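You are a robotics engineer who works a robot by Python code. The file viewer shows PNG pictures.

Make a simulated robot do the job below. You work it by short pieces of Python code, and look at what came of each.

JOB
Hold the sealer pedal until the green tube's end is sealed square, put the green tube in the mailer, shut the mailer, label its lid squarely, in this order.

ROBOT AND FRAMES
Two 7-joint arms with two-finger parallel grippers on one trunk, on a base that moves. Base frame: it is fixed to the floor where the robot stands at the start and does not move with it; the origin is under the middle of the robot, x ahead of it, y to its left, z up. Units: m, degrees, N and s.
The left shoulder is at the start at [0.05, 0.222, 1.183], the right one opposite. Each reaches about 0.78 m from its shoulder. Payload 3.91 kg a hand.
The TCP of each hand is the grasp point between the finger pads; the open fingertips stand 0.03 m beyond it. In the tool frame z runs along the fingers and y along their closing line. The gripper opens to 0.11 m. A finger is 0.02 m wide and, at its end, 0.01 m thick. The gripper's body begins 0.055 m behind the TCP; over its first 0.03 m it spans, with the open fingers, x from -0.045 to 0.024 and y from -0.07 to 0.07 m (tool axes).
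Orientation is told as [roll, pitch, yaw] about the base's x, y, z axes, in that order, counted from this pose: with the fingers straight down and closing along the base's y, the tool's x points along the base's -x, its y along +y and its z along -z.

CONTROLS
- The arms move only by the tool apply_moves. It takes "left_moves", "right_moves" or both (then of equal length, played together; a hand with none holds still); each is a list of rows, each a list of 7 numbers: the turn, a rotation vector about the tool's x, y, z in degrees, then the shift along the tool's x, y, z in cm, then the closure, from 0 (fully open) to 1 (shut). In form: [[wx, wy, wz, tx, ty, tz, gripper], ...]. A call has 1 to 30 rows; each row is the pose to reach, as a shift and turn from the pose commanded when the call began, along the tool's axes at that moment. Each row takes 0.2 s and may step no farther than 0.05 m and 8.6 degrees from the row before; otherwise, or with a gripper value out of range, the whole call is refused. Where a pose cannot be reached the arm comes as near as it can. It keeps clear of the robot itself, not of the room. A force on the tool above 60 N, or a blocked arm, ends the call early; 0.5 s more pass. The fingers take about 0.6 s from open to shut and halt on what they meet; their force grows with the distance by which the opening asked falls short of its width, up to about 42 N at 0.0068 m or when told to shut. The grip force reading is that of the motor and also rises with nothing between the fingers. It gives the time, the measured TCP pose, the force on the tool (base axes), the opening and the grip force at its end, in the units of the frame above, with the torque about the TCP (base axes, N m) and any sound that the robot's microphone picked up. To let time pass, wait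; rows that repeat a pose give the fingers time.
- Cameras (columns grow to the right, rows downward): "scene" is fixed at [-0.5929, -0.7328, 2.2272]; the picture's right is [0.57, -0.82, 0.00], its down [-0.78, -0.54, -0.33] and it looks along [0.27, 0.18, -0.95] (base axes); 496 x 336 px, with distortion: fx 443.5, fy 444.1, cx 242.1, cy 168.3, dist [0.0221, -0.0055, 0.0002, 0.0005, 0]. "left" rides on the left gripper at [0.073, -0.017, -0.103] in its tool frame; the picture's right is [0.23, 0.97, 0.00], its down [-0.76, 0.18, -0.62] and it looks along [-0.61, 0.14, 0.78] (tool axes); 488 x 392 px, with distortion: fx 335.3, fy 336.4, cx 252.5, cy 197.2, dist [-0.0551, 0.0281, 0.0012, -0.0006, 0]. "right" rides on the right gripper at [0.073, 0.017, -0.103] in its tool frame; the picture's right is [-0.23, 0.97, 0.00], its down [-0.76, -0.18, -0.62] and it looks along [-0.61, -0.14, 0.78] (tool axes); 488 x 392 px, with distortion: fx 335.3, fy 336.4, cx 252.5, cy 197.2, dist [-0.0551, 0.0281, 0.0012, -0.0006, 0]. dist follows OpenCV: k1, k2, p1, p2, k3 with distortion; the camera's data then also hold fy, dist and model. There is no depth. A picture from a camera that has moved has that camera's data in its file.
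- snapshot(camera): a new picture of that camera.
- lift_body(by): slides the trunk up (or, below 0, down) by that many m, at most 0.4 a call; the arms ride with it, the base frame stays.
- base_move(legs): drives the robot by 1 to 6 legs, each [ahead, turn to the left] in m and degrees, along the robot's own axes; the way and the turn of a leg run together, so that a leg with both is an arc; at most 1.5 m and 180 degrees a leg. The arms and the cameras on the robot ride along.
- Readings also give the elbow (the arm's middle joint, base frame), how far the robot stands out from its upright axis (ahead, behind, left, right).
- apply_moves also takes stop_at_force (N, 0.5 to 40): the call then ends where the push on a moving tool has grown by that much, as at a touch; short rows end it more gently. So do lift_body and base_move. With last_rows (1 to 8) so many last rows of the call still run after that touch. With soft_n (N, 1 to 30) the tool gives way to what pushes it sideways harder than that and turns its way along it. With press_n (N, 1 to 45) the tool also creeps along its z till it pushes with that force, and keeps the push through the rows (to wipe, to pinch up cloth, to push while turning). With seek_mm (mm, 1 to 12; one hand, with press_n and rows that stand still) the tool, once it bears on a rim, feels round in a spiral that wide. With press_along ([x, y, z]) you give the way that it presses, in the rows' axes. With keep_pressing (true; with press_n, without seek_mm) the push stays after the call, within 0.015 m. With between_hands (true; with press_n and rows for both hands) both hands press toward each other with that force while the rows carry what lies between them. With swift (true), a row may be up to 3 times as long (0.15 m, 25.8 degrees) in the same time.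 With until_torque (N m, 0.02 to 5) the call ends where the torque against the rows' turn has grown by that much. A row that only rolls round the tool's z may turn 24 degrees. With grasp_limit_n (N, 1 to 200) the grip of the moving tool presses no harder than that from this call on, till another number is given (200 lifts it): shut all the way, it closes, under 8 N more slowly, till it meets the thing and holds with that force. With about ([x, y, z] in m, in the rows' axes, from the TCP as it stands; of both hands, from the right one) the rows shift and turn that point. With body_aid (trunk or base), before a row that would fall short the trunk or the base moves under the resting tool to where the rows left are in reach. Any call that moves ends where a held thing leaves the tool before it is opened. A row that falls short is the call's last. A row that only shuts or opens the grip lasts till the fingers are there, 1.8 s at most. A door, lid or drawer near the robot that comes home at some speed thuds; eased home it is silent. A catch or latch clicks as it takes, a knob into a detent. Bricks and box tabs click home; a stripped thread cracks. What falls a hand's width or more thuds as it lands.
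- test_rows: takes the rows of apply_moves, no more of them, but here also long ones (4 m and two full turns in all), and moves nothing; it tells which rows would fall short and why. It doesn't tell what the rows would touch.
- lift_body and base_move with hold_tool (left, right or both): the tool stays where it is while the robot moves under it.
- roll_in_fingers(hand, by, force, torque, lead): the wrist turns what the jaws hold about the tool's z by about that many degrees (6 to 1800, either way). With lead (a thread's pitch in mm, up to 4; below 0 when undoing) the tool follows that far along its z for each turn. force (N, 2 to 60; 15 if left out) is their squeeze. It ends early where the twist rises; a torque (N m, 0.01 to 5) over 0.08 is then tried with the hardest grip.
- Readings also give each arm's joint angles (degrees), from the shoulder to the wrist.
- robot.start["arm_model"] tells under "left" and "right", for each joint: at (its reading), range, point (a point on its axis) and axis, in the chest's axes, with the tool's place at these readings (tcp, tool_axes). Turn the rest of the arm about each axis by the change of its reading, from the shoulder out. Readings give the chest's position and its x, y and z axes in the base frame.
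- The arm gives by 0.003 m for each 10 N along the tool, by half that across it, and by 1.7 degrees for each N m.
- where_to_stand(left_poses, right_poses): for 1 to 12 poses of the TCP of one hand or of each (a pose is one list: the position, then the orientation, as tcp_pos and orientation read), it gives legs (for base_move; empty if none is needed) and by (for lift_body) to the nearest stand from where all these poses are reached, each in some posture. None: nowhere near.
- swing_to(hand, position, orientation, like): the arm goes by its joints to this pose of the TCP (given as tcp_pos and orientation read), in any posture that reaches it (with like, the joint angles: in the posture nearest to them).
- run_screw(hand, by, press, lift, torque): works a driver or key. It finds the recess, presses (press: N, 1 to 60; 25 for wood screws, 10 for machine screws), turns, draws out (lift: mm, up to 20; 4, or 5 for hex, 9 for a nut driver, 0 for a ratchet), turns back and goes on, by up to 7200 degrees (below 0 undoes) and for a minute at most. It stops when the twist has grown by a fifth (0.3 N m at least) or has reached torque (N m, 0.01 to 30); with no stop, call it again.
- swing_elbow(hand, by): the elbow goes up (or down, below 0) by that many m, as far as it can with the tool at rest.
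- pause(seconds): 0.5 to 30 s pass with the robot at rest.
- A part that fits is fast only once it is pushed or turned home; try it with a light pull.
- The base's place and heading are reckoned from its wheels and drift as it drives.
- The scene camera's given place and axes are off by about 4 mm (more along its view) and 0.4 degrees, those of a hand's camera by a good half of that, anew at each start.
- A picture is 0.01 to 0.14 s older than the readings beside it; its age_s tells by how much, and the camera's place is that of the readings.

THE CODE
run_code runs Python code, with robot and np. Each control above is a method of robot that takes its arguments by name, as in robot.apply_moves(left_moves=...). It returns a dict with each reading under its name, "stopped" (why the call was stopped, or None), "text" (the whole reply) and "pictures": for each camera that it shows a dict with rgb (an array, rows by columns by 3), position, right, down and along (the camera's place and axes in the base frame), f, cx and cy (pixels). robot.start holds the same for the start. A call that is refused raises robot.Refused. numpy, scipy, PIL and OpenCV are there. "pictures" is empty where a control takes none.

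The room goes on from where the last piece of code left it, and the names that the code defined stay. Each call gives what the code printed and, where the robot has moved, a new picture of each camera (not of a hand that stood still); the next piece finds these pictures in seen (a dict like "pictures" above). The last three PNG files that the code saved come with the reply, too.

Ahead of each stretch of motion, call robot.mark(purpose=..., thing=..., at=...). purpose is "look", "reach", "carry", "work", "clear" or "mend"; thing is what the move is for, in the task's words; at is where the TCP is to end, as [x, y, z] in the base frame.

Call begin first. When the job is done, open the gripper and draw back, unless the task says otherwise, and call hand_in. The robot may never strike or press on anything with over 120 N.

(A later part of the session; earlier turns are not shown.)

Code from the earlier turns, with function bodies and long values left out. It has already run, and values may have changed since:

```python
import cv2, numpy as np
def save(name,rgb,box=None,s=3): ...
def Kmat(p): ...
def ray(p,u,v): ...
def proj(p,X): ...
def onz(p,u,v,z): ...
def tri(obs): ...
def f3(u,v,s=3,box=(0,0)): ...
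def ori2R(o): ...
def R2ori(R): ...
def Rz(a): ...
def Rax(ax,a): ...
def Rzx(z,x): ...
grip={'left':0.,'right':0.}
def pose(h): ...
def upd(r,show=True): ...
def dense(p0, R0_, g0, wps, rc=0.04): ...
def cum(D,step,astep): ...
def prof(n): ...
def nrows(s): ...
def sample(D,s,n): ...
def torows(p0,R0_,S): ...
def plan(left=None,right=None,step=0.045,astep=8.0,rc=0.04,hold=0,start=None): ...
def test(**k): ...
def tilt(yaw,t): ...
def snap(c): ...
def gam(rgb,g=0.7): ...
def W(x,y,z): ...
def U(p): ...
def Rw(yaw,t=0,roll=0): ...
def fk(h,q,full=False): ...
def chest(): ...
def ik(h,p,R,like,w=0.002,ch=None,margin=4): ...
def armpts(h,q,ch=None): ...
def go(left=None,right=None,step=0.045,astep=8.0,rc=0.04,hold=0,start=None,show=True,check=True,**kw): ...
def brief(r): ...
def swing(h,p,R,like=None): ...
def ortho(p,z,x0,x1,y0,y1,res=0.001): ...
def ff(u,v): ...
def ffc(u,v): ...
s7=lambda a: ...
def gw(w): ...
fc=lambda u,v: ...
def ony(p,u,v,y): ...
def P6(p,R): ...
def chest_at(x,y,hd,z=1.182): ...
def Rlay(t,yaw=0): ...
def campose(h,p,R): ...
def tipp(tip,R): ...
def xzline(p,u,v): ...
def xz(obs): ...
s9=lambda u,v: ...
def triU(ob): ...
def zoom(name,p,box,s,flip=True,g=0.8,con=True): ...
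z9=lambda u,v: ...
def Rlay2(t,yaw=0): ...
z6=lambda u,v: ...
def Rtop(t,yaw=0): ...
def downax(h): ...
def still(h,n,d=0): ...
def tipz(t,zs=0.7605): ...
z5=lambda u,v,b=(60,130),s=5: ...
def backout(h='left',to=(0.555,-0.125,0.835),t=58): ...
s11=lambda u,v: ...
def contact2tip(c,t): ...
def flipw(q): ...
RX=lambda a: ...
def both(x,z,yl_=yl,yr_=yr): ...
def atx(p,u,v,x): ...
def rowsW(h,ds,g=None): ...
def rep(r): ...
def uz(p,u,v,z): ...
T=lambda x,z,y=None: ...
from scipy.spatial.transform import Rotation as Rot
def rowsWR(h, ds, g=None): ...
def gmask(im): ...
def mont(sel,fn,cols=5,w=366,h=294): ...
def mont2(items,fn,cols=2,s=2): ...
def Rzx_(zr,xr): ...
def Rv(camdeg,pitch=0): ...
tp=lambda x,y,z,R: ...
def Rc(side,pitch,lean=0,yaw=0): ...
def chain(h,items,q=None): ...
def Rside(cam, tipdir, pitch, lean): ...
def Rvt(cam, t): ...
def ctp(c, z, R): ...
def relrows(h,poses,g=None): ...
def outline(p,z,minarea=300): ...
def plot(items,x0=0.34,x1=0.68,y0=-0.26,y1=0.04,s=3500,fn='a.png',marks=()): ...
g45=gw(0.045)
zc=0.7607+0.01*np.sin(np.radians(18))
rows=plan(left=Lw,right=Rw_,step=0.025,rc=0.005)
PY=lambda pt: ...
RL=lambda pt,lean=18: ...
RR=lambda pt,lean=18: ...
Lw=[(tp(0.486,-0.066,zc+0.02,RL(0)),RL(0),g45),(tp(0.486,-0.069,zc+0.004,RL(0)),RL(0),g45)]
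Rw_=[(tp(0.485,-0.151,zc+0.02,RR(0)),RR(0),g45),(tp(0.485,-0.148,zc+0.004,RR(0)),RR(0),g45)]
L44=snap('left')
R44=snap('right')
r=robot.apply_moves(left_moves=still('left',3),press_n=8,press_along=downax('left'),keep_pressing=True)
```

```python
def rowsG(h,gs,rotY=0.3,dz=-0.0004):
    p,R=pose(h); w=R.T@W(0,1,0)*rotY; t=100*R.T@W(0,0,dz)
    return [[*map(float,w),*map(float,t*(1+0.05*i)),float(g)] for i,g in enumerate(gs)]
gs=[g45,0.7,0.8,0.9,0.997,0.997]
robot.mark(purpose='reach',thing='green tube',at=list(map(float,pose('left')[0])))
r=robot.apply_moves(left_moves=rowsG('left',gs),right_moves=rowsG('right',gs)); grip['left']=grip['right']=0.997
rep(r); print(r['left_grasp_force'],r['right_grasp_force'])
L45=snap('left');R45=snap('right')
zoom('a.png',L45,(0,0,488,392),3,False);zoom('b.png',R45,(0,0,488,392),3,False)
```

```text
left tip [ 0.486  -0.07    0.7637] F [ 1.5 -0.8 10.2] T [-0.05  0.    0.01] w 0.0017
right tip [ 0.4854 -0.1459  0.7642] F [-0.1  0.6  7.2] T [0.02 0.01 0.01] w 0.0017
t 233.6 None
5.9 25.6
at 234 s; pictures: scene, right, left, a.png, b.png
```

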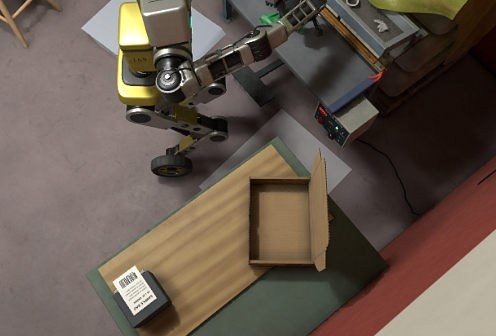

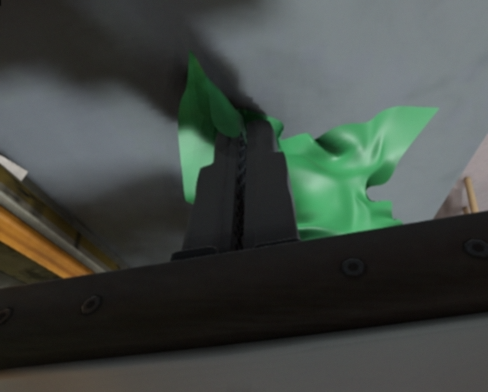

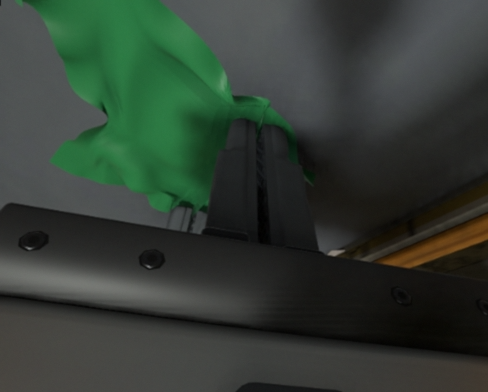

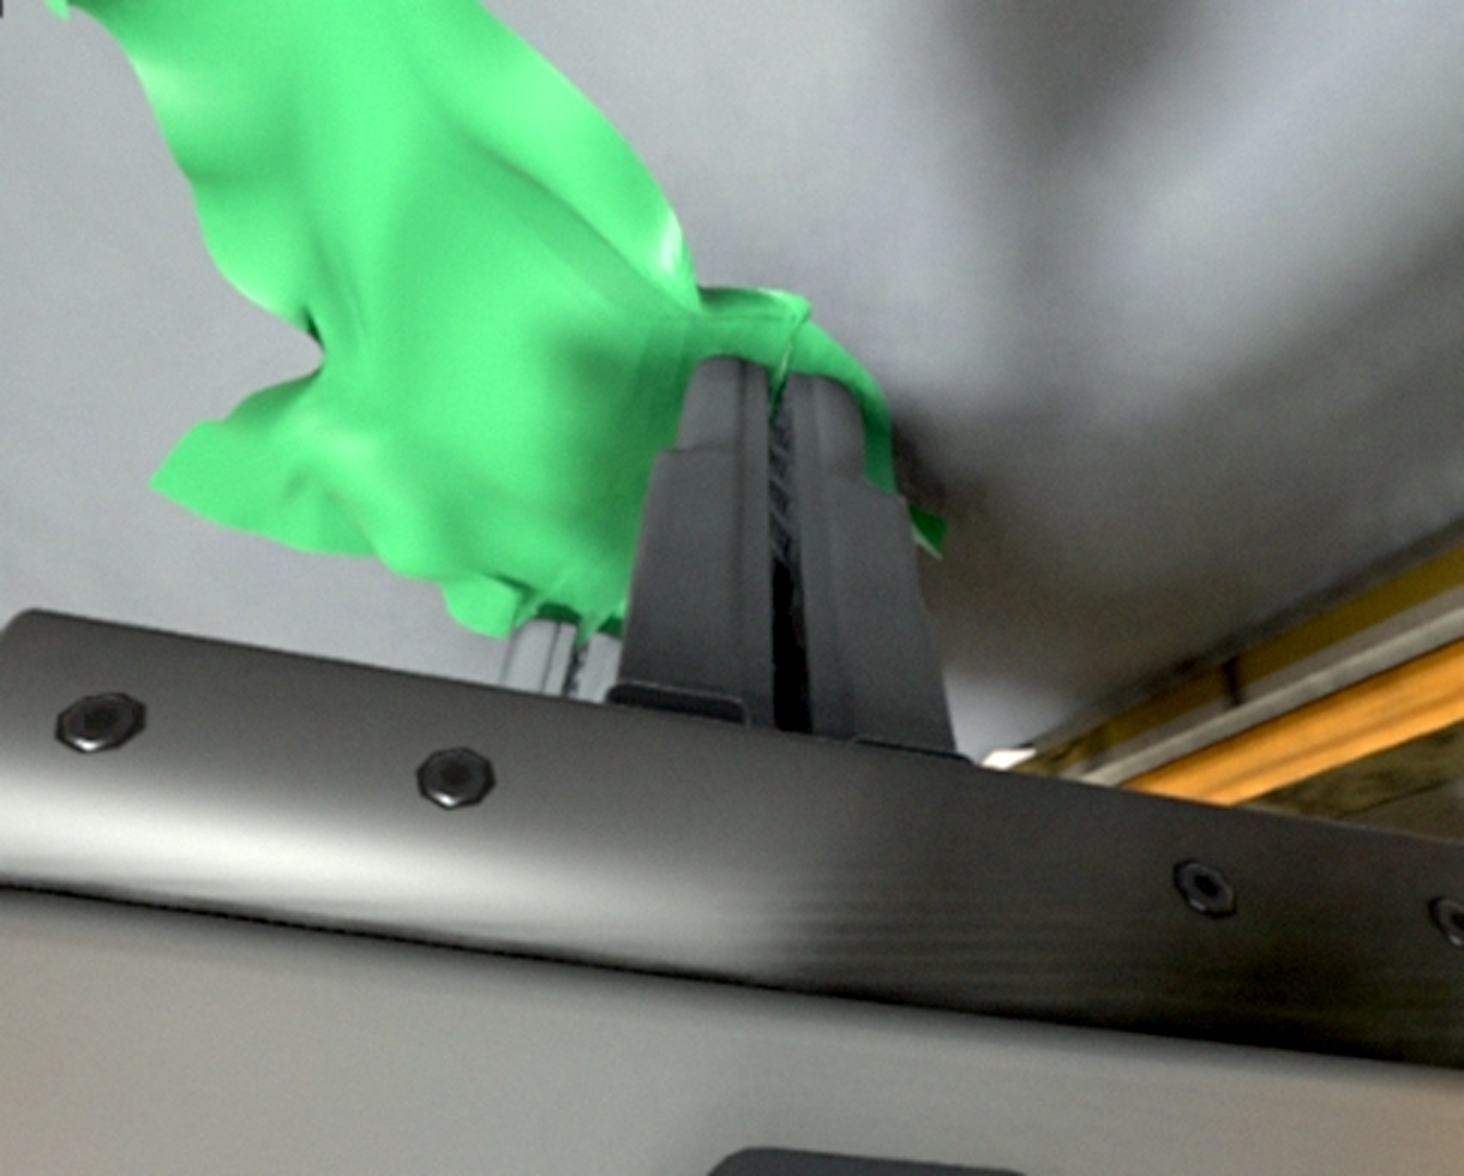

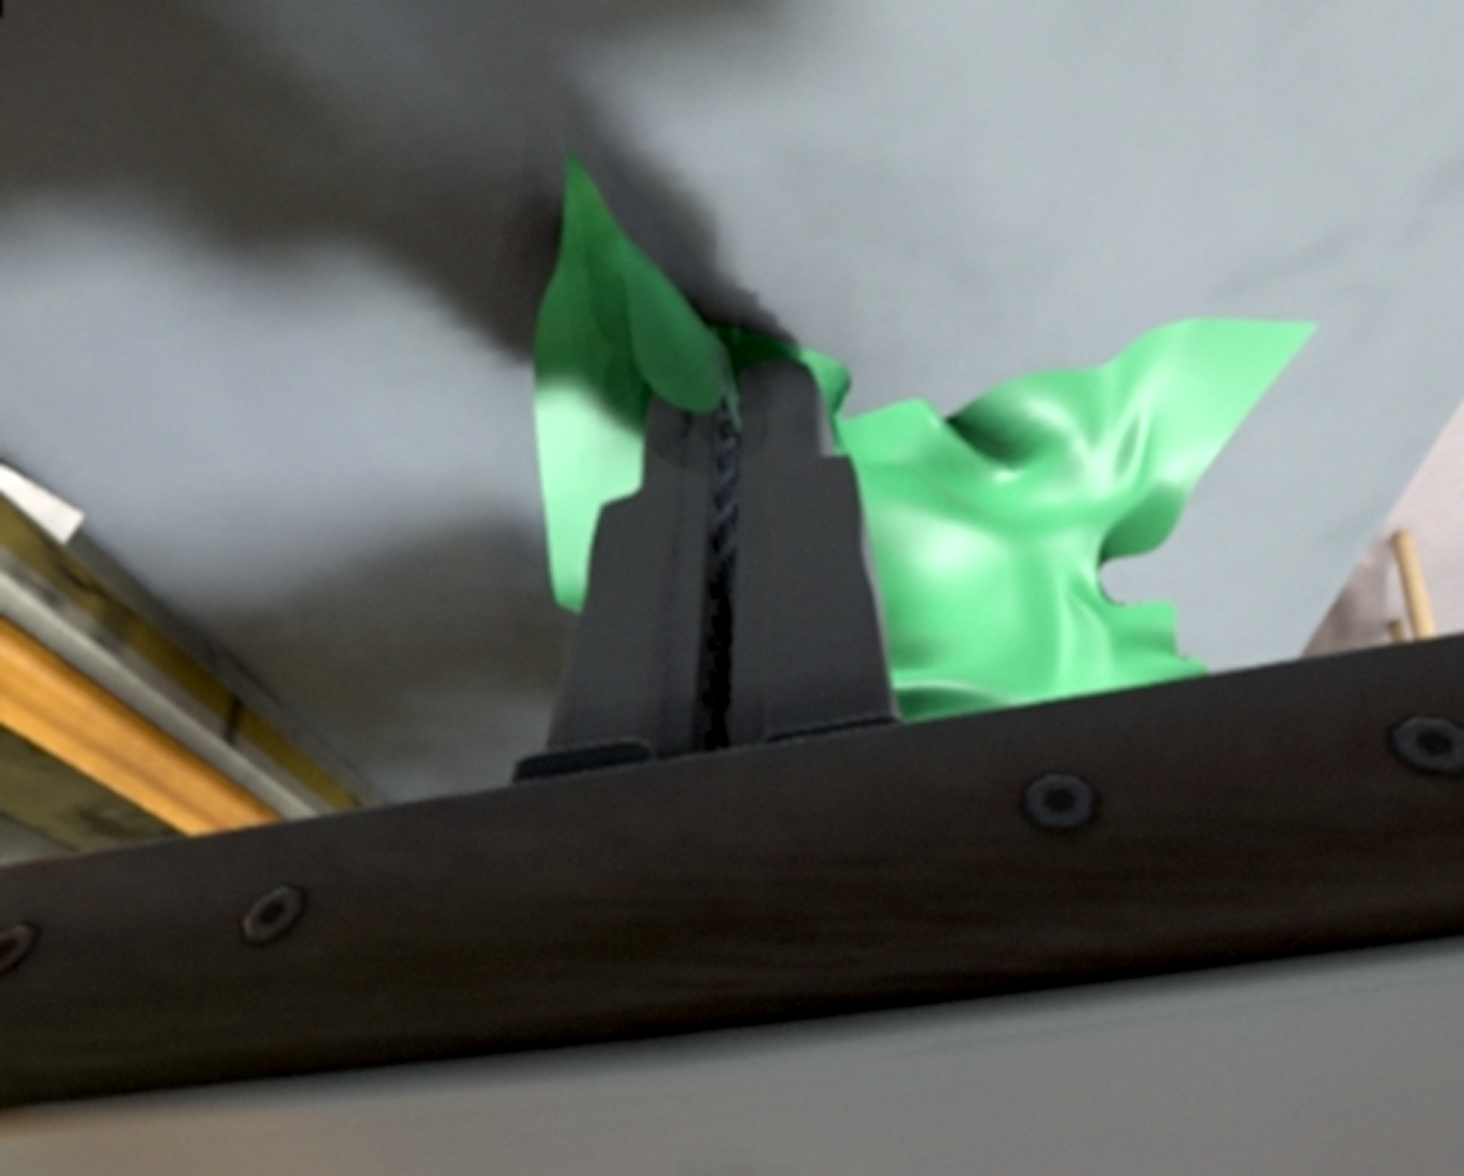

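```python
yL,yR=-0.0695,-0.146
def two(x,z,pt,g=1.0,dy=0,lean=18):
    return (tp(x+0.0015,yL+dy,z,RL(pt,lean)),RL(pt,lean),g),(tp(x,yR-dy,z,RR(pt,lean)),RR(pt,lean),g)
A=two(0.492,0.785,8);B=two(0.555,0.80,40)
rows=plan(left=[A[0],B[0]],right=[A[1],B[1]],step=0.02,astep=6,rc=0.01); print(robot.test_rows(**rows)['text'][:500])
C=two(0.605,0.79,50)
rows=plan(left=[A[0],B[0],C[0]],right=[A[1],B[1],C[1]],step=0.02,astep=6,rc=0.01); print(robot.test_rows(**rows)['text'][:500])
robot.mark(purpose='carry',thing="green tube's end",at=list(map(float,B[0][0])))
r=go(left=[A[0],B[0]],right=[A[1],B[1]],step=0.02,astep=6,rc=0.01); rep(r)
L46=snap('left');R46=snap('right');S46=snap('scene')
zoom('a.png',L46,(0,0,488,392),3,False);zoom('b.png',R46,(0,0,488,392),3,False);zoom('c.png',S46,(250,0,350,60),14,False)
```

```text
every row is in reach
every row is in reach
t 235.7 stopped: None
left U [ 0.5375 -0.0609  0.8131] ori [ 42.1 -23.5 -89.8] F [ 0.1 -1.4 -0.2] w 0.0017 g 6.1 q [89.7, 57.5, -98.0, 124.5, -142.3, 76.9, -150.0]
right U [ 0.5372 -0.1557  0.8176] ori [-40.3 -10.7 105.7] F [0.2 2.3 0.5] w 0.0017 g 25.2 q [108.0, -4.9, -124.4, 66.6, -51.0, 25.7, 98.4]
left tip [ 0.5576 -0.0697  0.7927] F [ 0.1 -1.4 -0.2] T [-0.03  0.01 -0.06] w 0.0017
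right tip [ 0.5548 -0.1464  0.7951] F [0.2 2.3 0.5] T [0.04 0.01 0.02] w 0.0017
t 235.7 None
at 236 s; pictures: scene, right, left, a.png, b.png, c.png
```

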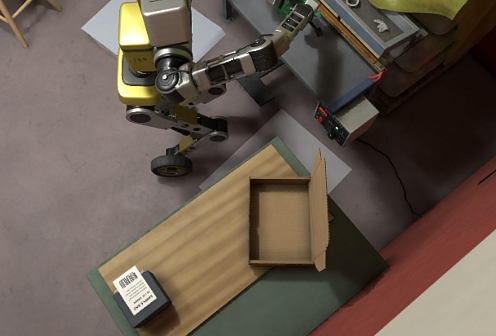

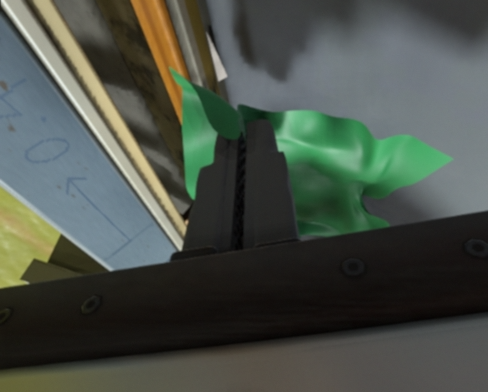

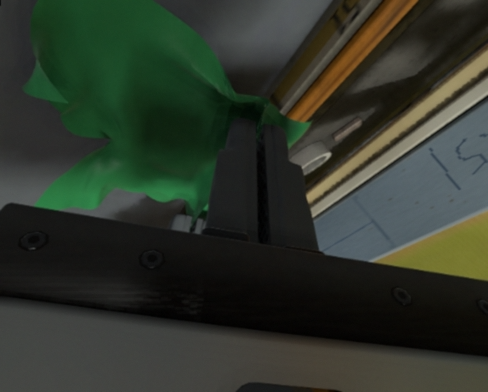

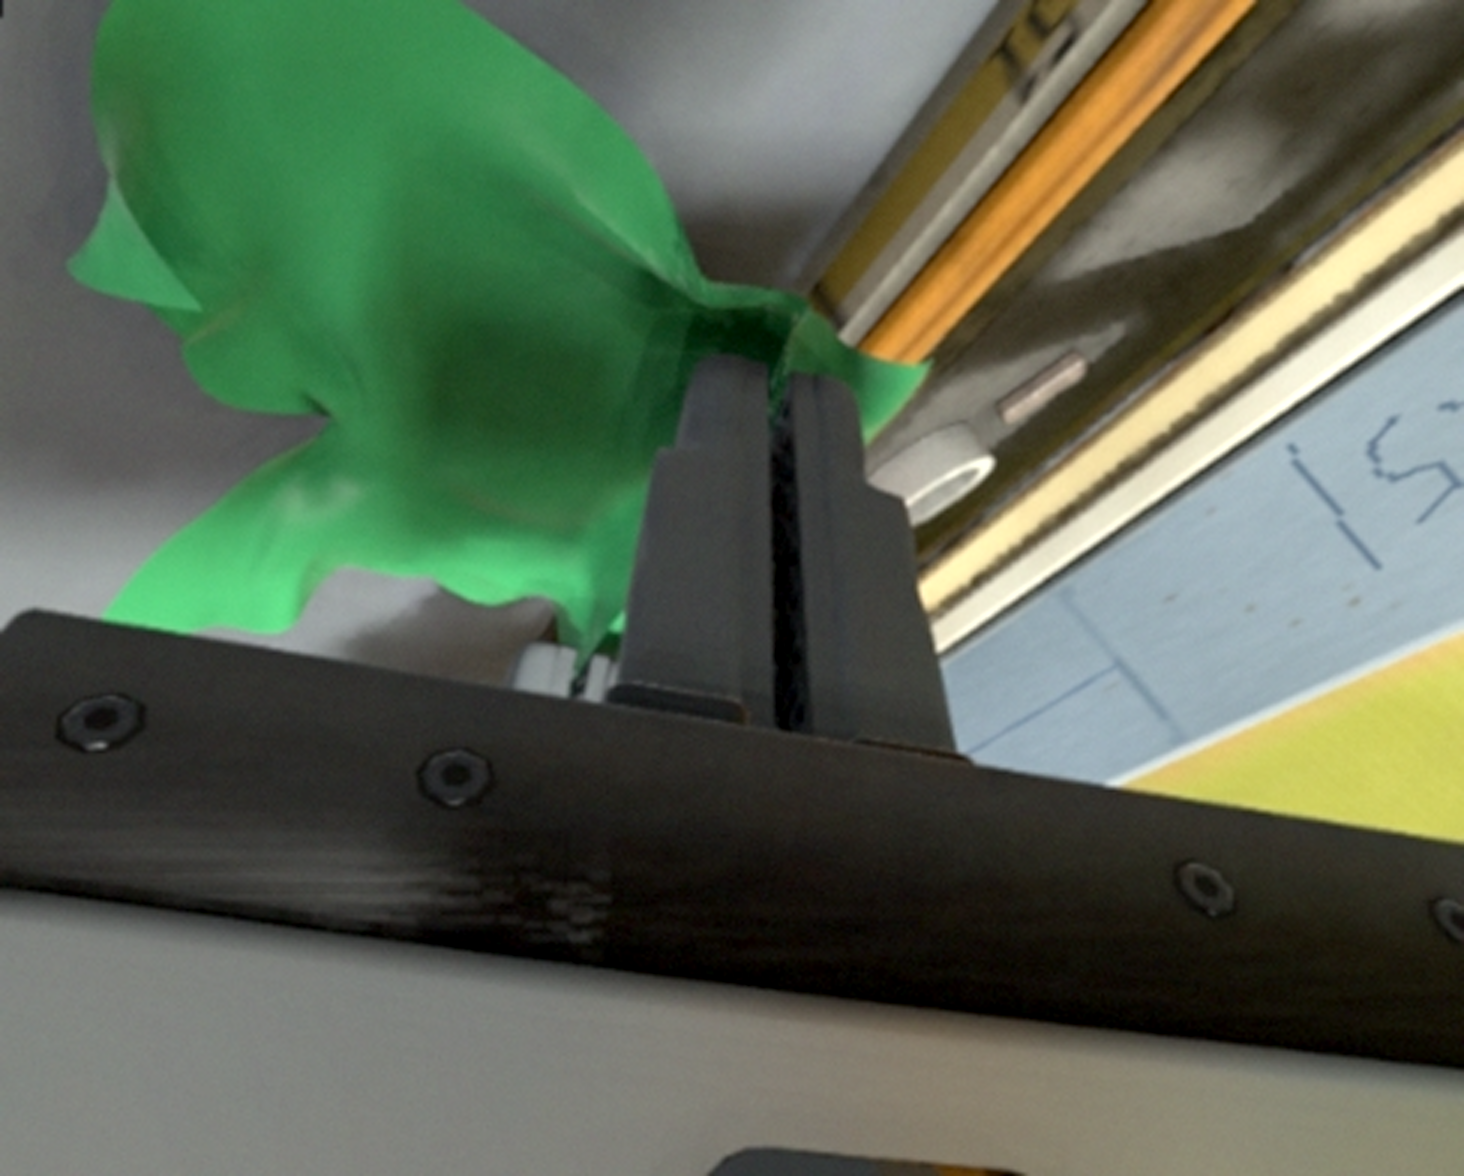

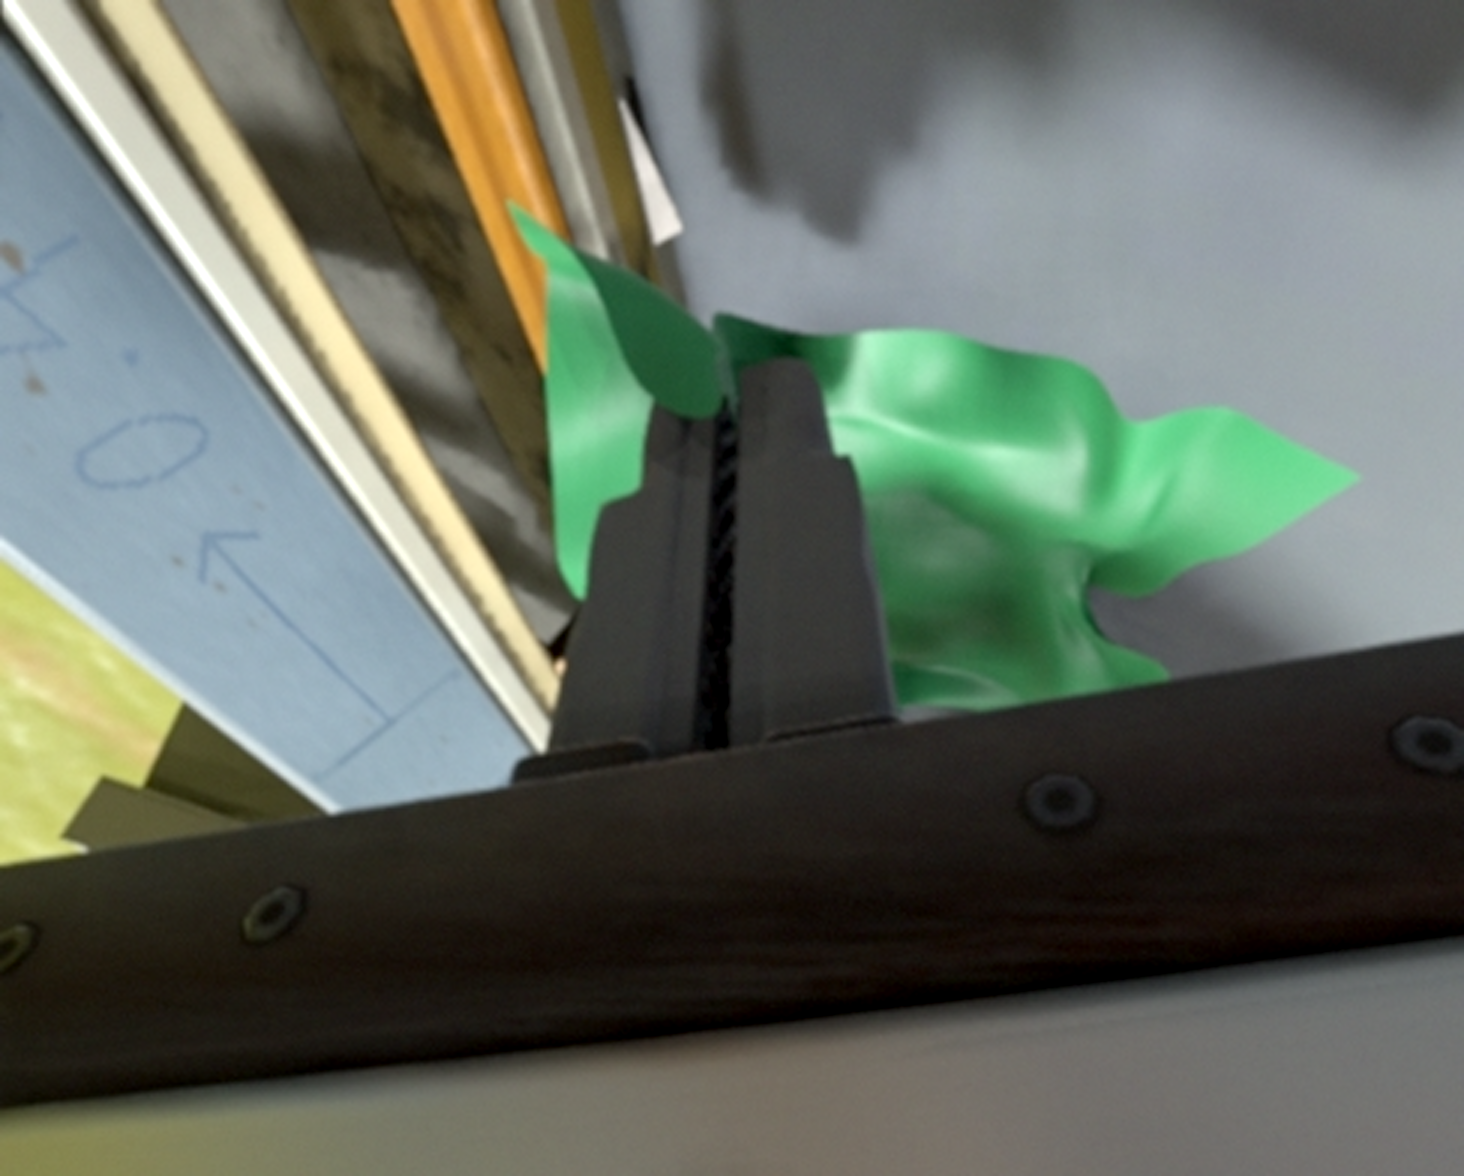

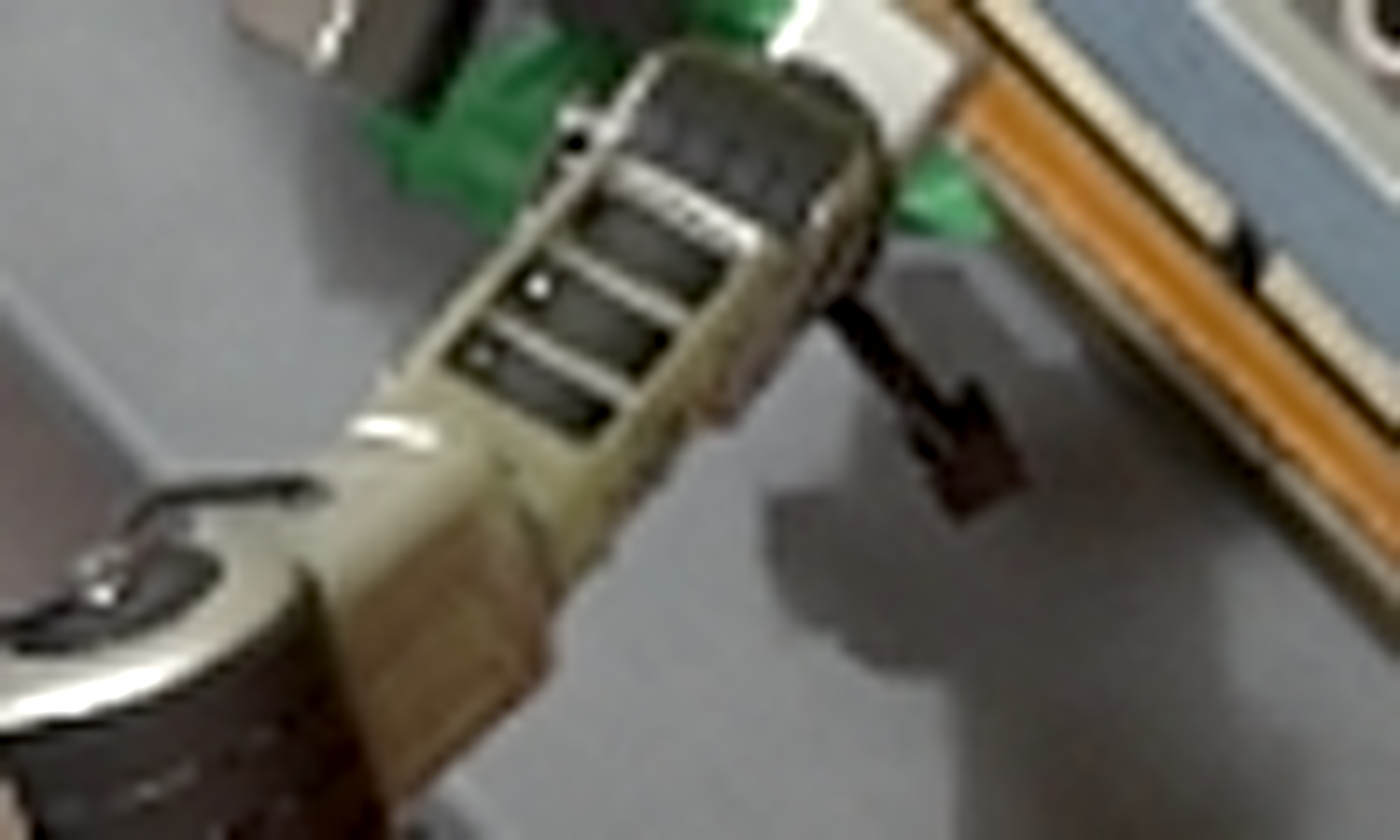

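```python
print('corner-',triU([(R46,508/3,200/3),(S46,250+1003/14,238/14)]))
def aty(p,u,v,y):
    o=U(np.array(p['position'])); rr=ray(p,u,v); d=U(rr) if np.shape(rr)==(3,) else U(rr[1])
    return (o+d*(y-o[1])/d[1]).round(4)
print(U(np.array(R46['position'])),U(np.array(L46['position'])))
for y in (-0.17,-0.18,-0.19): print('R corner',aty(R46,508/3,200/3,y))
for (u,v),ys in (((546,262),(-0.16,-0.17)),((546,400),(-0.13,-0.14,-0.15)),((553,550),(-0.09,-0.10,-0.11,-0.12)),((575,598),(-0.08,-0.09,-0.10))):
    print('R edge',u,v,[aty(R46,u/3,v/3,y) for y in ys])
for y in (-0.03,-0.04,-0.05): print('L corner',aty(L46,933/3,360/3,y),aty(L46,868/3,440/3,y-0.02))
```

```text
corner- (array([ 0.5656, -0.1966,  0.8159]), 0.0002)
[ 0.4835 -0.2585  0.8711] [0.4549 0.0314 0.8436]
R corner [ 0.6004 -0.17    0.7923]
R corner [ 0.5872 -0.18    0.8012]
R corner [ 0.574  -0.19    0.8101]
R edge 546 262 [array([ 0.5963, -0.16  ,  0.7926]), array([ 0.5848, -0.17  ,  0.8005])]
R edge 546 400 [array([ 0.6038, -0.13  ,  0.7979]), array([ 0.5944, -0.14  ,  0.8036]), array([ 0.585 , -0.15  ,  0.8093])]
R edge 553 550 [array([ 0.6096, -0.09  ,  0.8075]), array([ 0.6021, -0.1   ,  0.8112]), array([ 0.5946, -0.11  ,  0.815 ]), array([ 0.5871, -0.12  ,  0.8188])]
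R edge 575 598 [array([ 0.6039, -0.08  ,  0.8108]), array([ 0.5972, -0.09  ,  0.8142]), array([ 0.5904, -0.1   ,  0.8176])]
L corner [ 0.5458 -0.03    0.8095] [ 0.5531 -0.05    0.8077]
L corner [ 0.5606 -0.04    0.8039] [ 0.5652 -0.06    0.8033]
L corner [ 0.5754 -0.05    0.7983] [ 0.5773 -0.07    0.7989]
at 236 s; pictures: none, as the robot has not moved
```

```python
A=two(0.570,0.776,40);B=two(0.587,0.777,41);C=two(0.598,0.781,43)
robot.mark(purpose='carry',thing="green tube's end",at=list(map(float,C[0][0])))
r=go(left=[A[0],B[0],C[0]],right=[A[1],B[1],C[1]],step=0.006,astep=6,rc=0.004,stop_at_force=6); rep(r)
L47=snap('left');R47=snap('right');S47=snap('scene')
zoom('a.png',L47,(0,0,488,392),3,False);zoom('b.png',R47,(0,0,488,392),3,False);zoom('c.png',S47,(250,0,350,60),14,False)
```

```text
t 238.8 stopped: None
left U [ 0.5777 -0.0602  0.802 ] ori [ 46.  -23.9 -91.4] F [-0.8 -1.6  0.1] w 0.0017 g 6.9 q [87.6, 57.9, -99.2, 117.7, -147.7, 70.6, -152.3]
right U [ 0.5776 -0.1558  0.8016] ori [-43.5 -10.  105.7] F [0.6 2.2 0.4] w 0.0017 g 25.3 q [99.4, -10.5, -121.2, 51.0, -50.8, 27.7, 90.7]
left tip [ 0.5991 -0.0691  0.7829] F [-0.8 -1.6  0.1] T [-0.04  0.02 -0.02] w 0.0017
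right tip [ 0.5964 -0.1466  0.7802] F [0.6 2.2 0.4] T [-0.02  0.02  0.04] w 0.0017
t 238.8 None
at 239 s; pictures: scene, right, left, a.png, b.png, c.png
```

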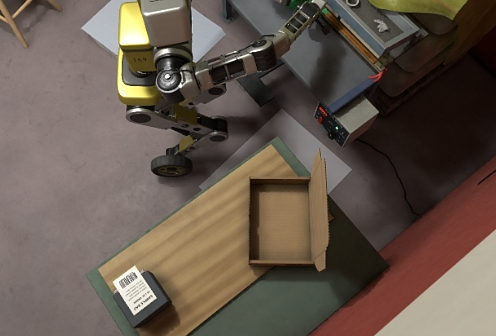

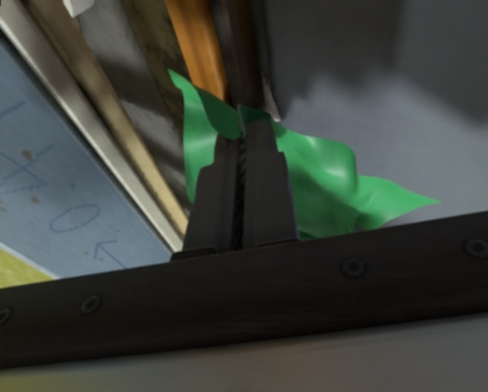

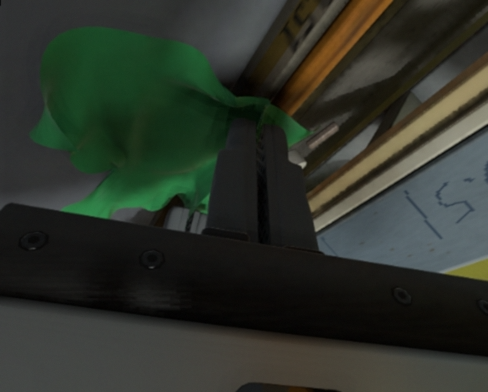

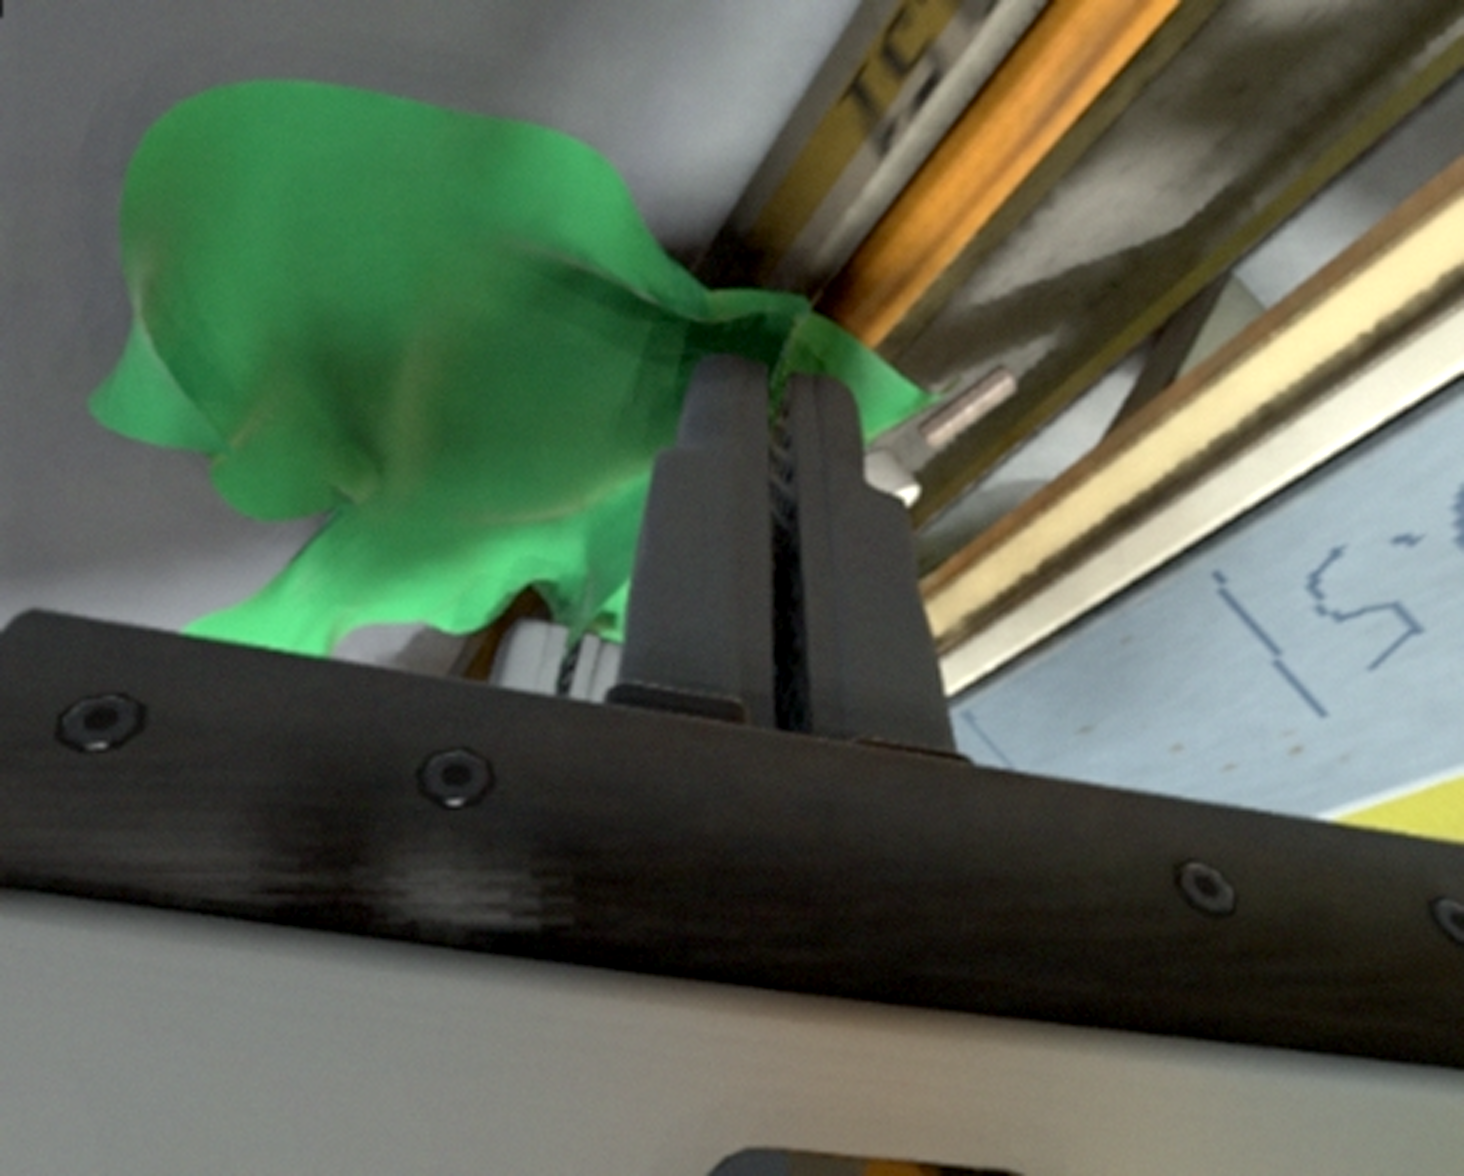

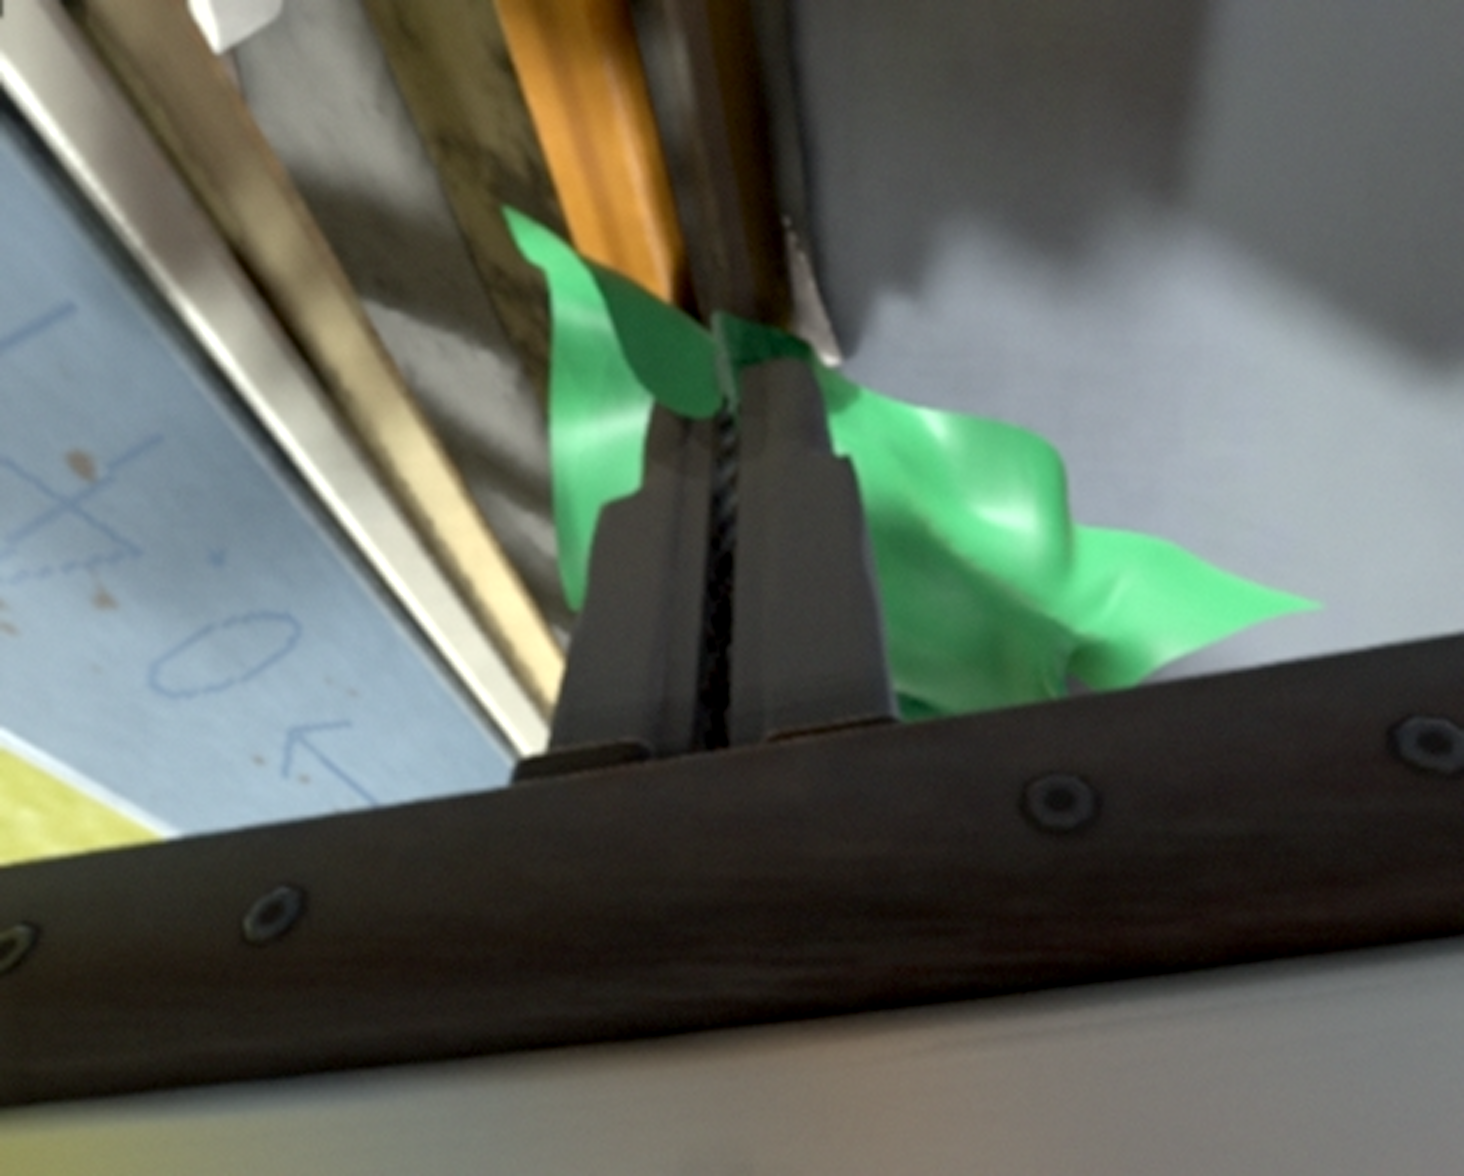

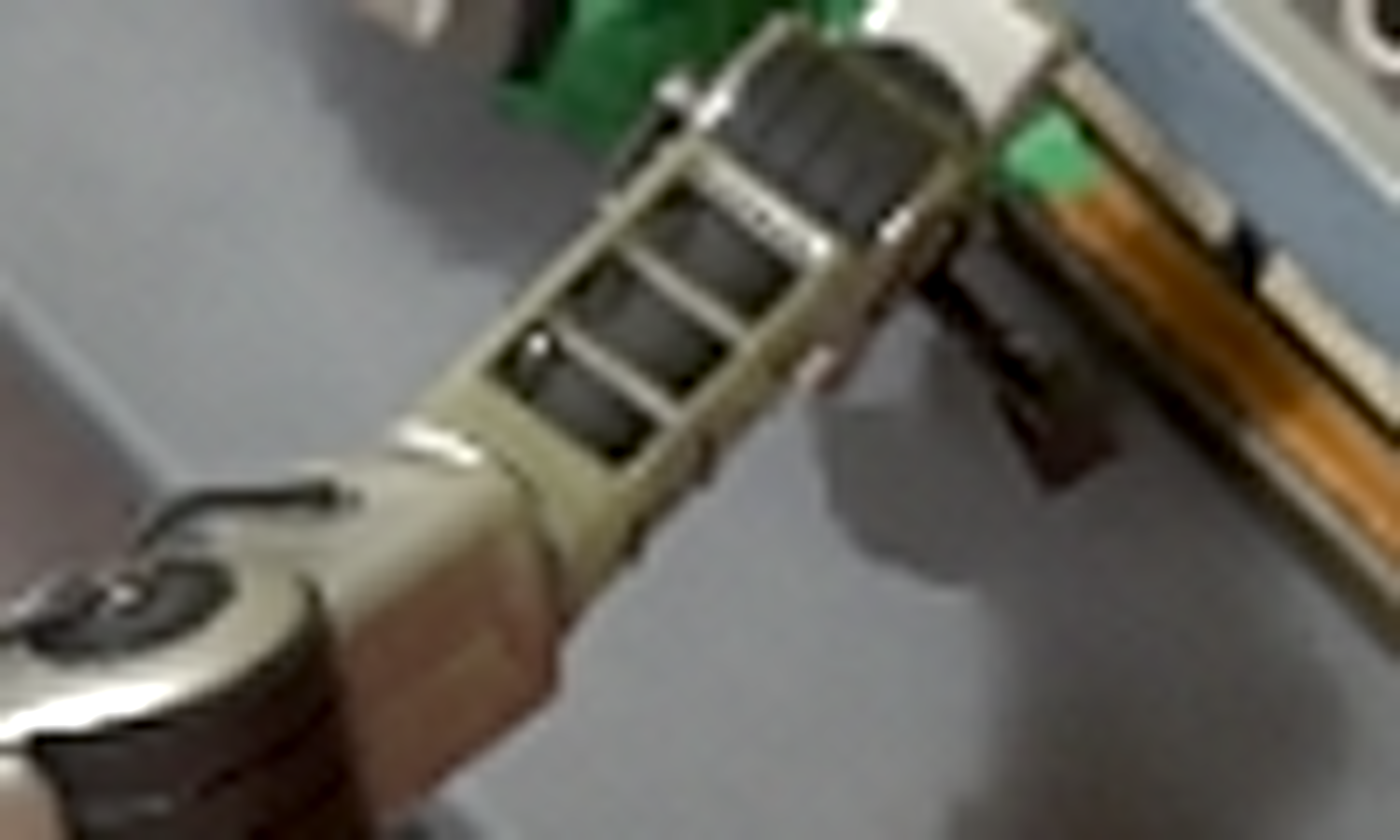

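```python
g12=gw(0.013)
def rel(h):
    p,R=pose(h)
    return [(p+W(-0.002,0,0),R,g12),(p+W(-0.002,0,0)-0.006*R[:,2],R,g12),(p+W(-0.003,0,0)-0.045*R[:,2],R,g12)]
def rowsP(h,S):
    p,R=pose(h)
    return [[*map(float,np.degrees(Rot.from_matrix(R.T@R_).as_rotvec())),*map(float,100*R.T@(p_-p)),float(g)] for p_,R_,g in S]
def rel(h):
    p,R=pose(h)
    return [(p+W(-0.001,0,0.0005)*(i>0)+W(-0.001,0,0.0005)-d*R[:,2],R,g12) for i,d in enumerate((0.0,0.001,0.003,0.01,0.025,0.045))]
robot.mark(purpose='clear',thing="green tube's end",at=list(map(float,rel('left')[-1][0])))
r=robot.apply_moves(left_moves=rowsP('left',rel('left')),right_moves=rowsP('right',rel('right'))); grip['left']=grip['right']=g12; rep(r)
L48=snap('left');R48=snap('right');S48=snap('scene')
zoom('a.png',L48,(0,0,488,392),3,False);zoom('b.png',R48,(0,0,488,392),3,False);zoom('c.png',S48,(250,0,350,60),14,False)
```

```text
left tip [ 0.5661 -0.0543  0.8139] F [1.1 0.2 0.7] T [-0.01 -0.03  0.02] w 0.0128
right tip [ 0.5668 -0.1605  0.8144] F [-0.9  0.8 -0.2] T [ 0.02 -0.03  0.  ] w 0.0127
t 240.4 None
at 240 s; pictures: scene, right, left, a.png, b.png, c.png
```

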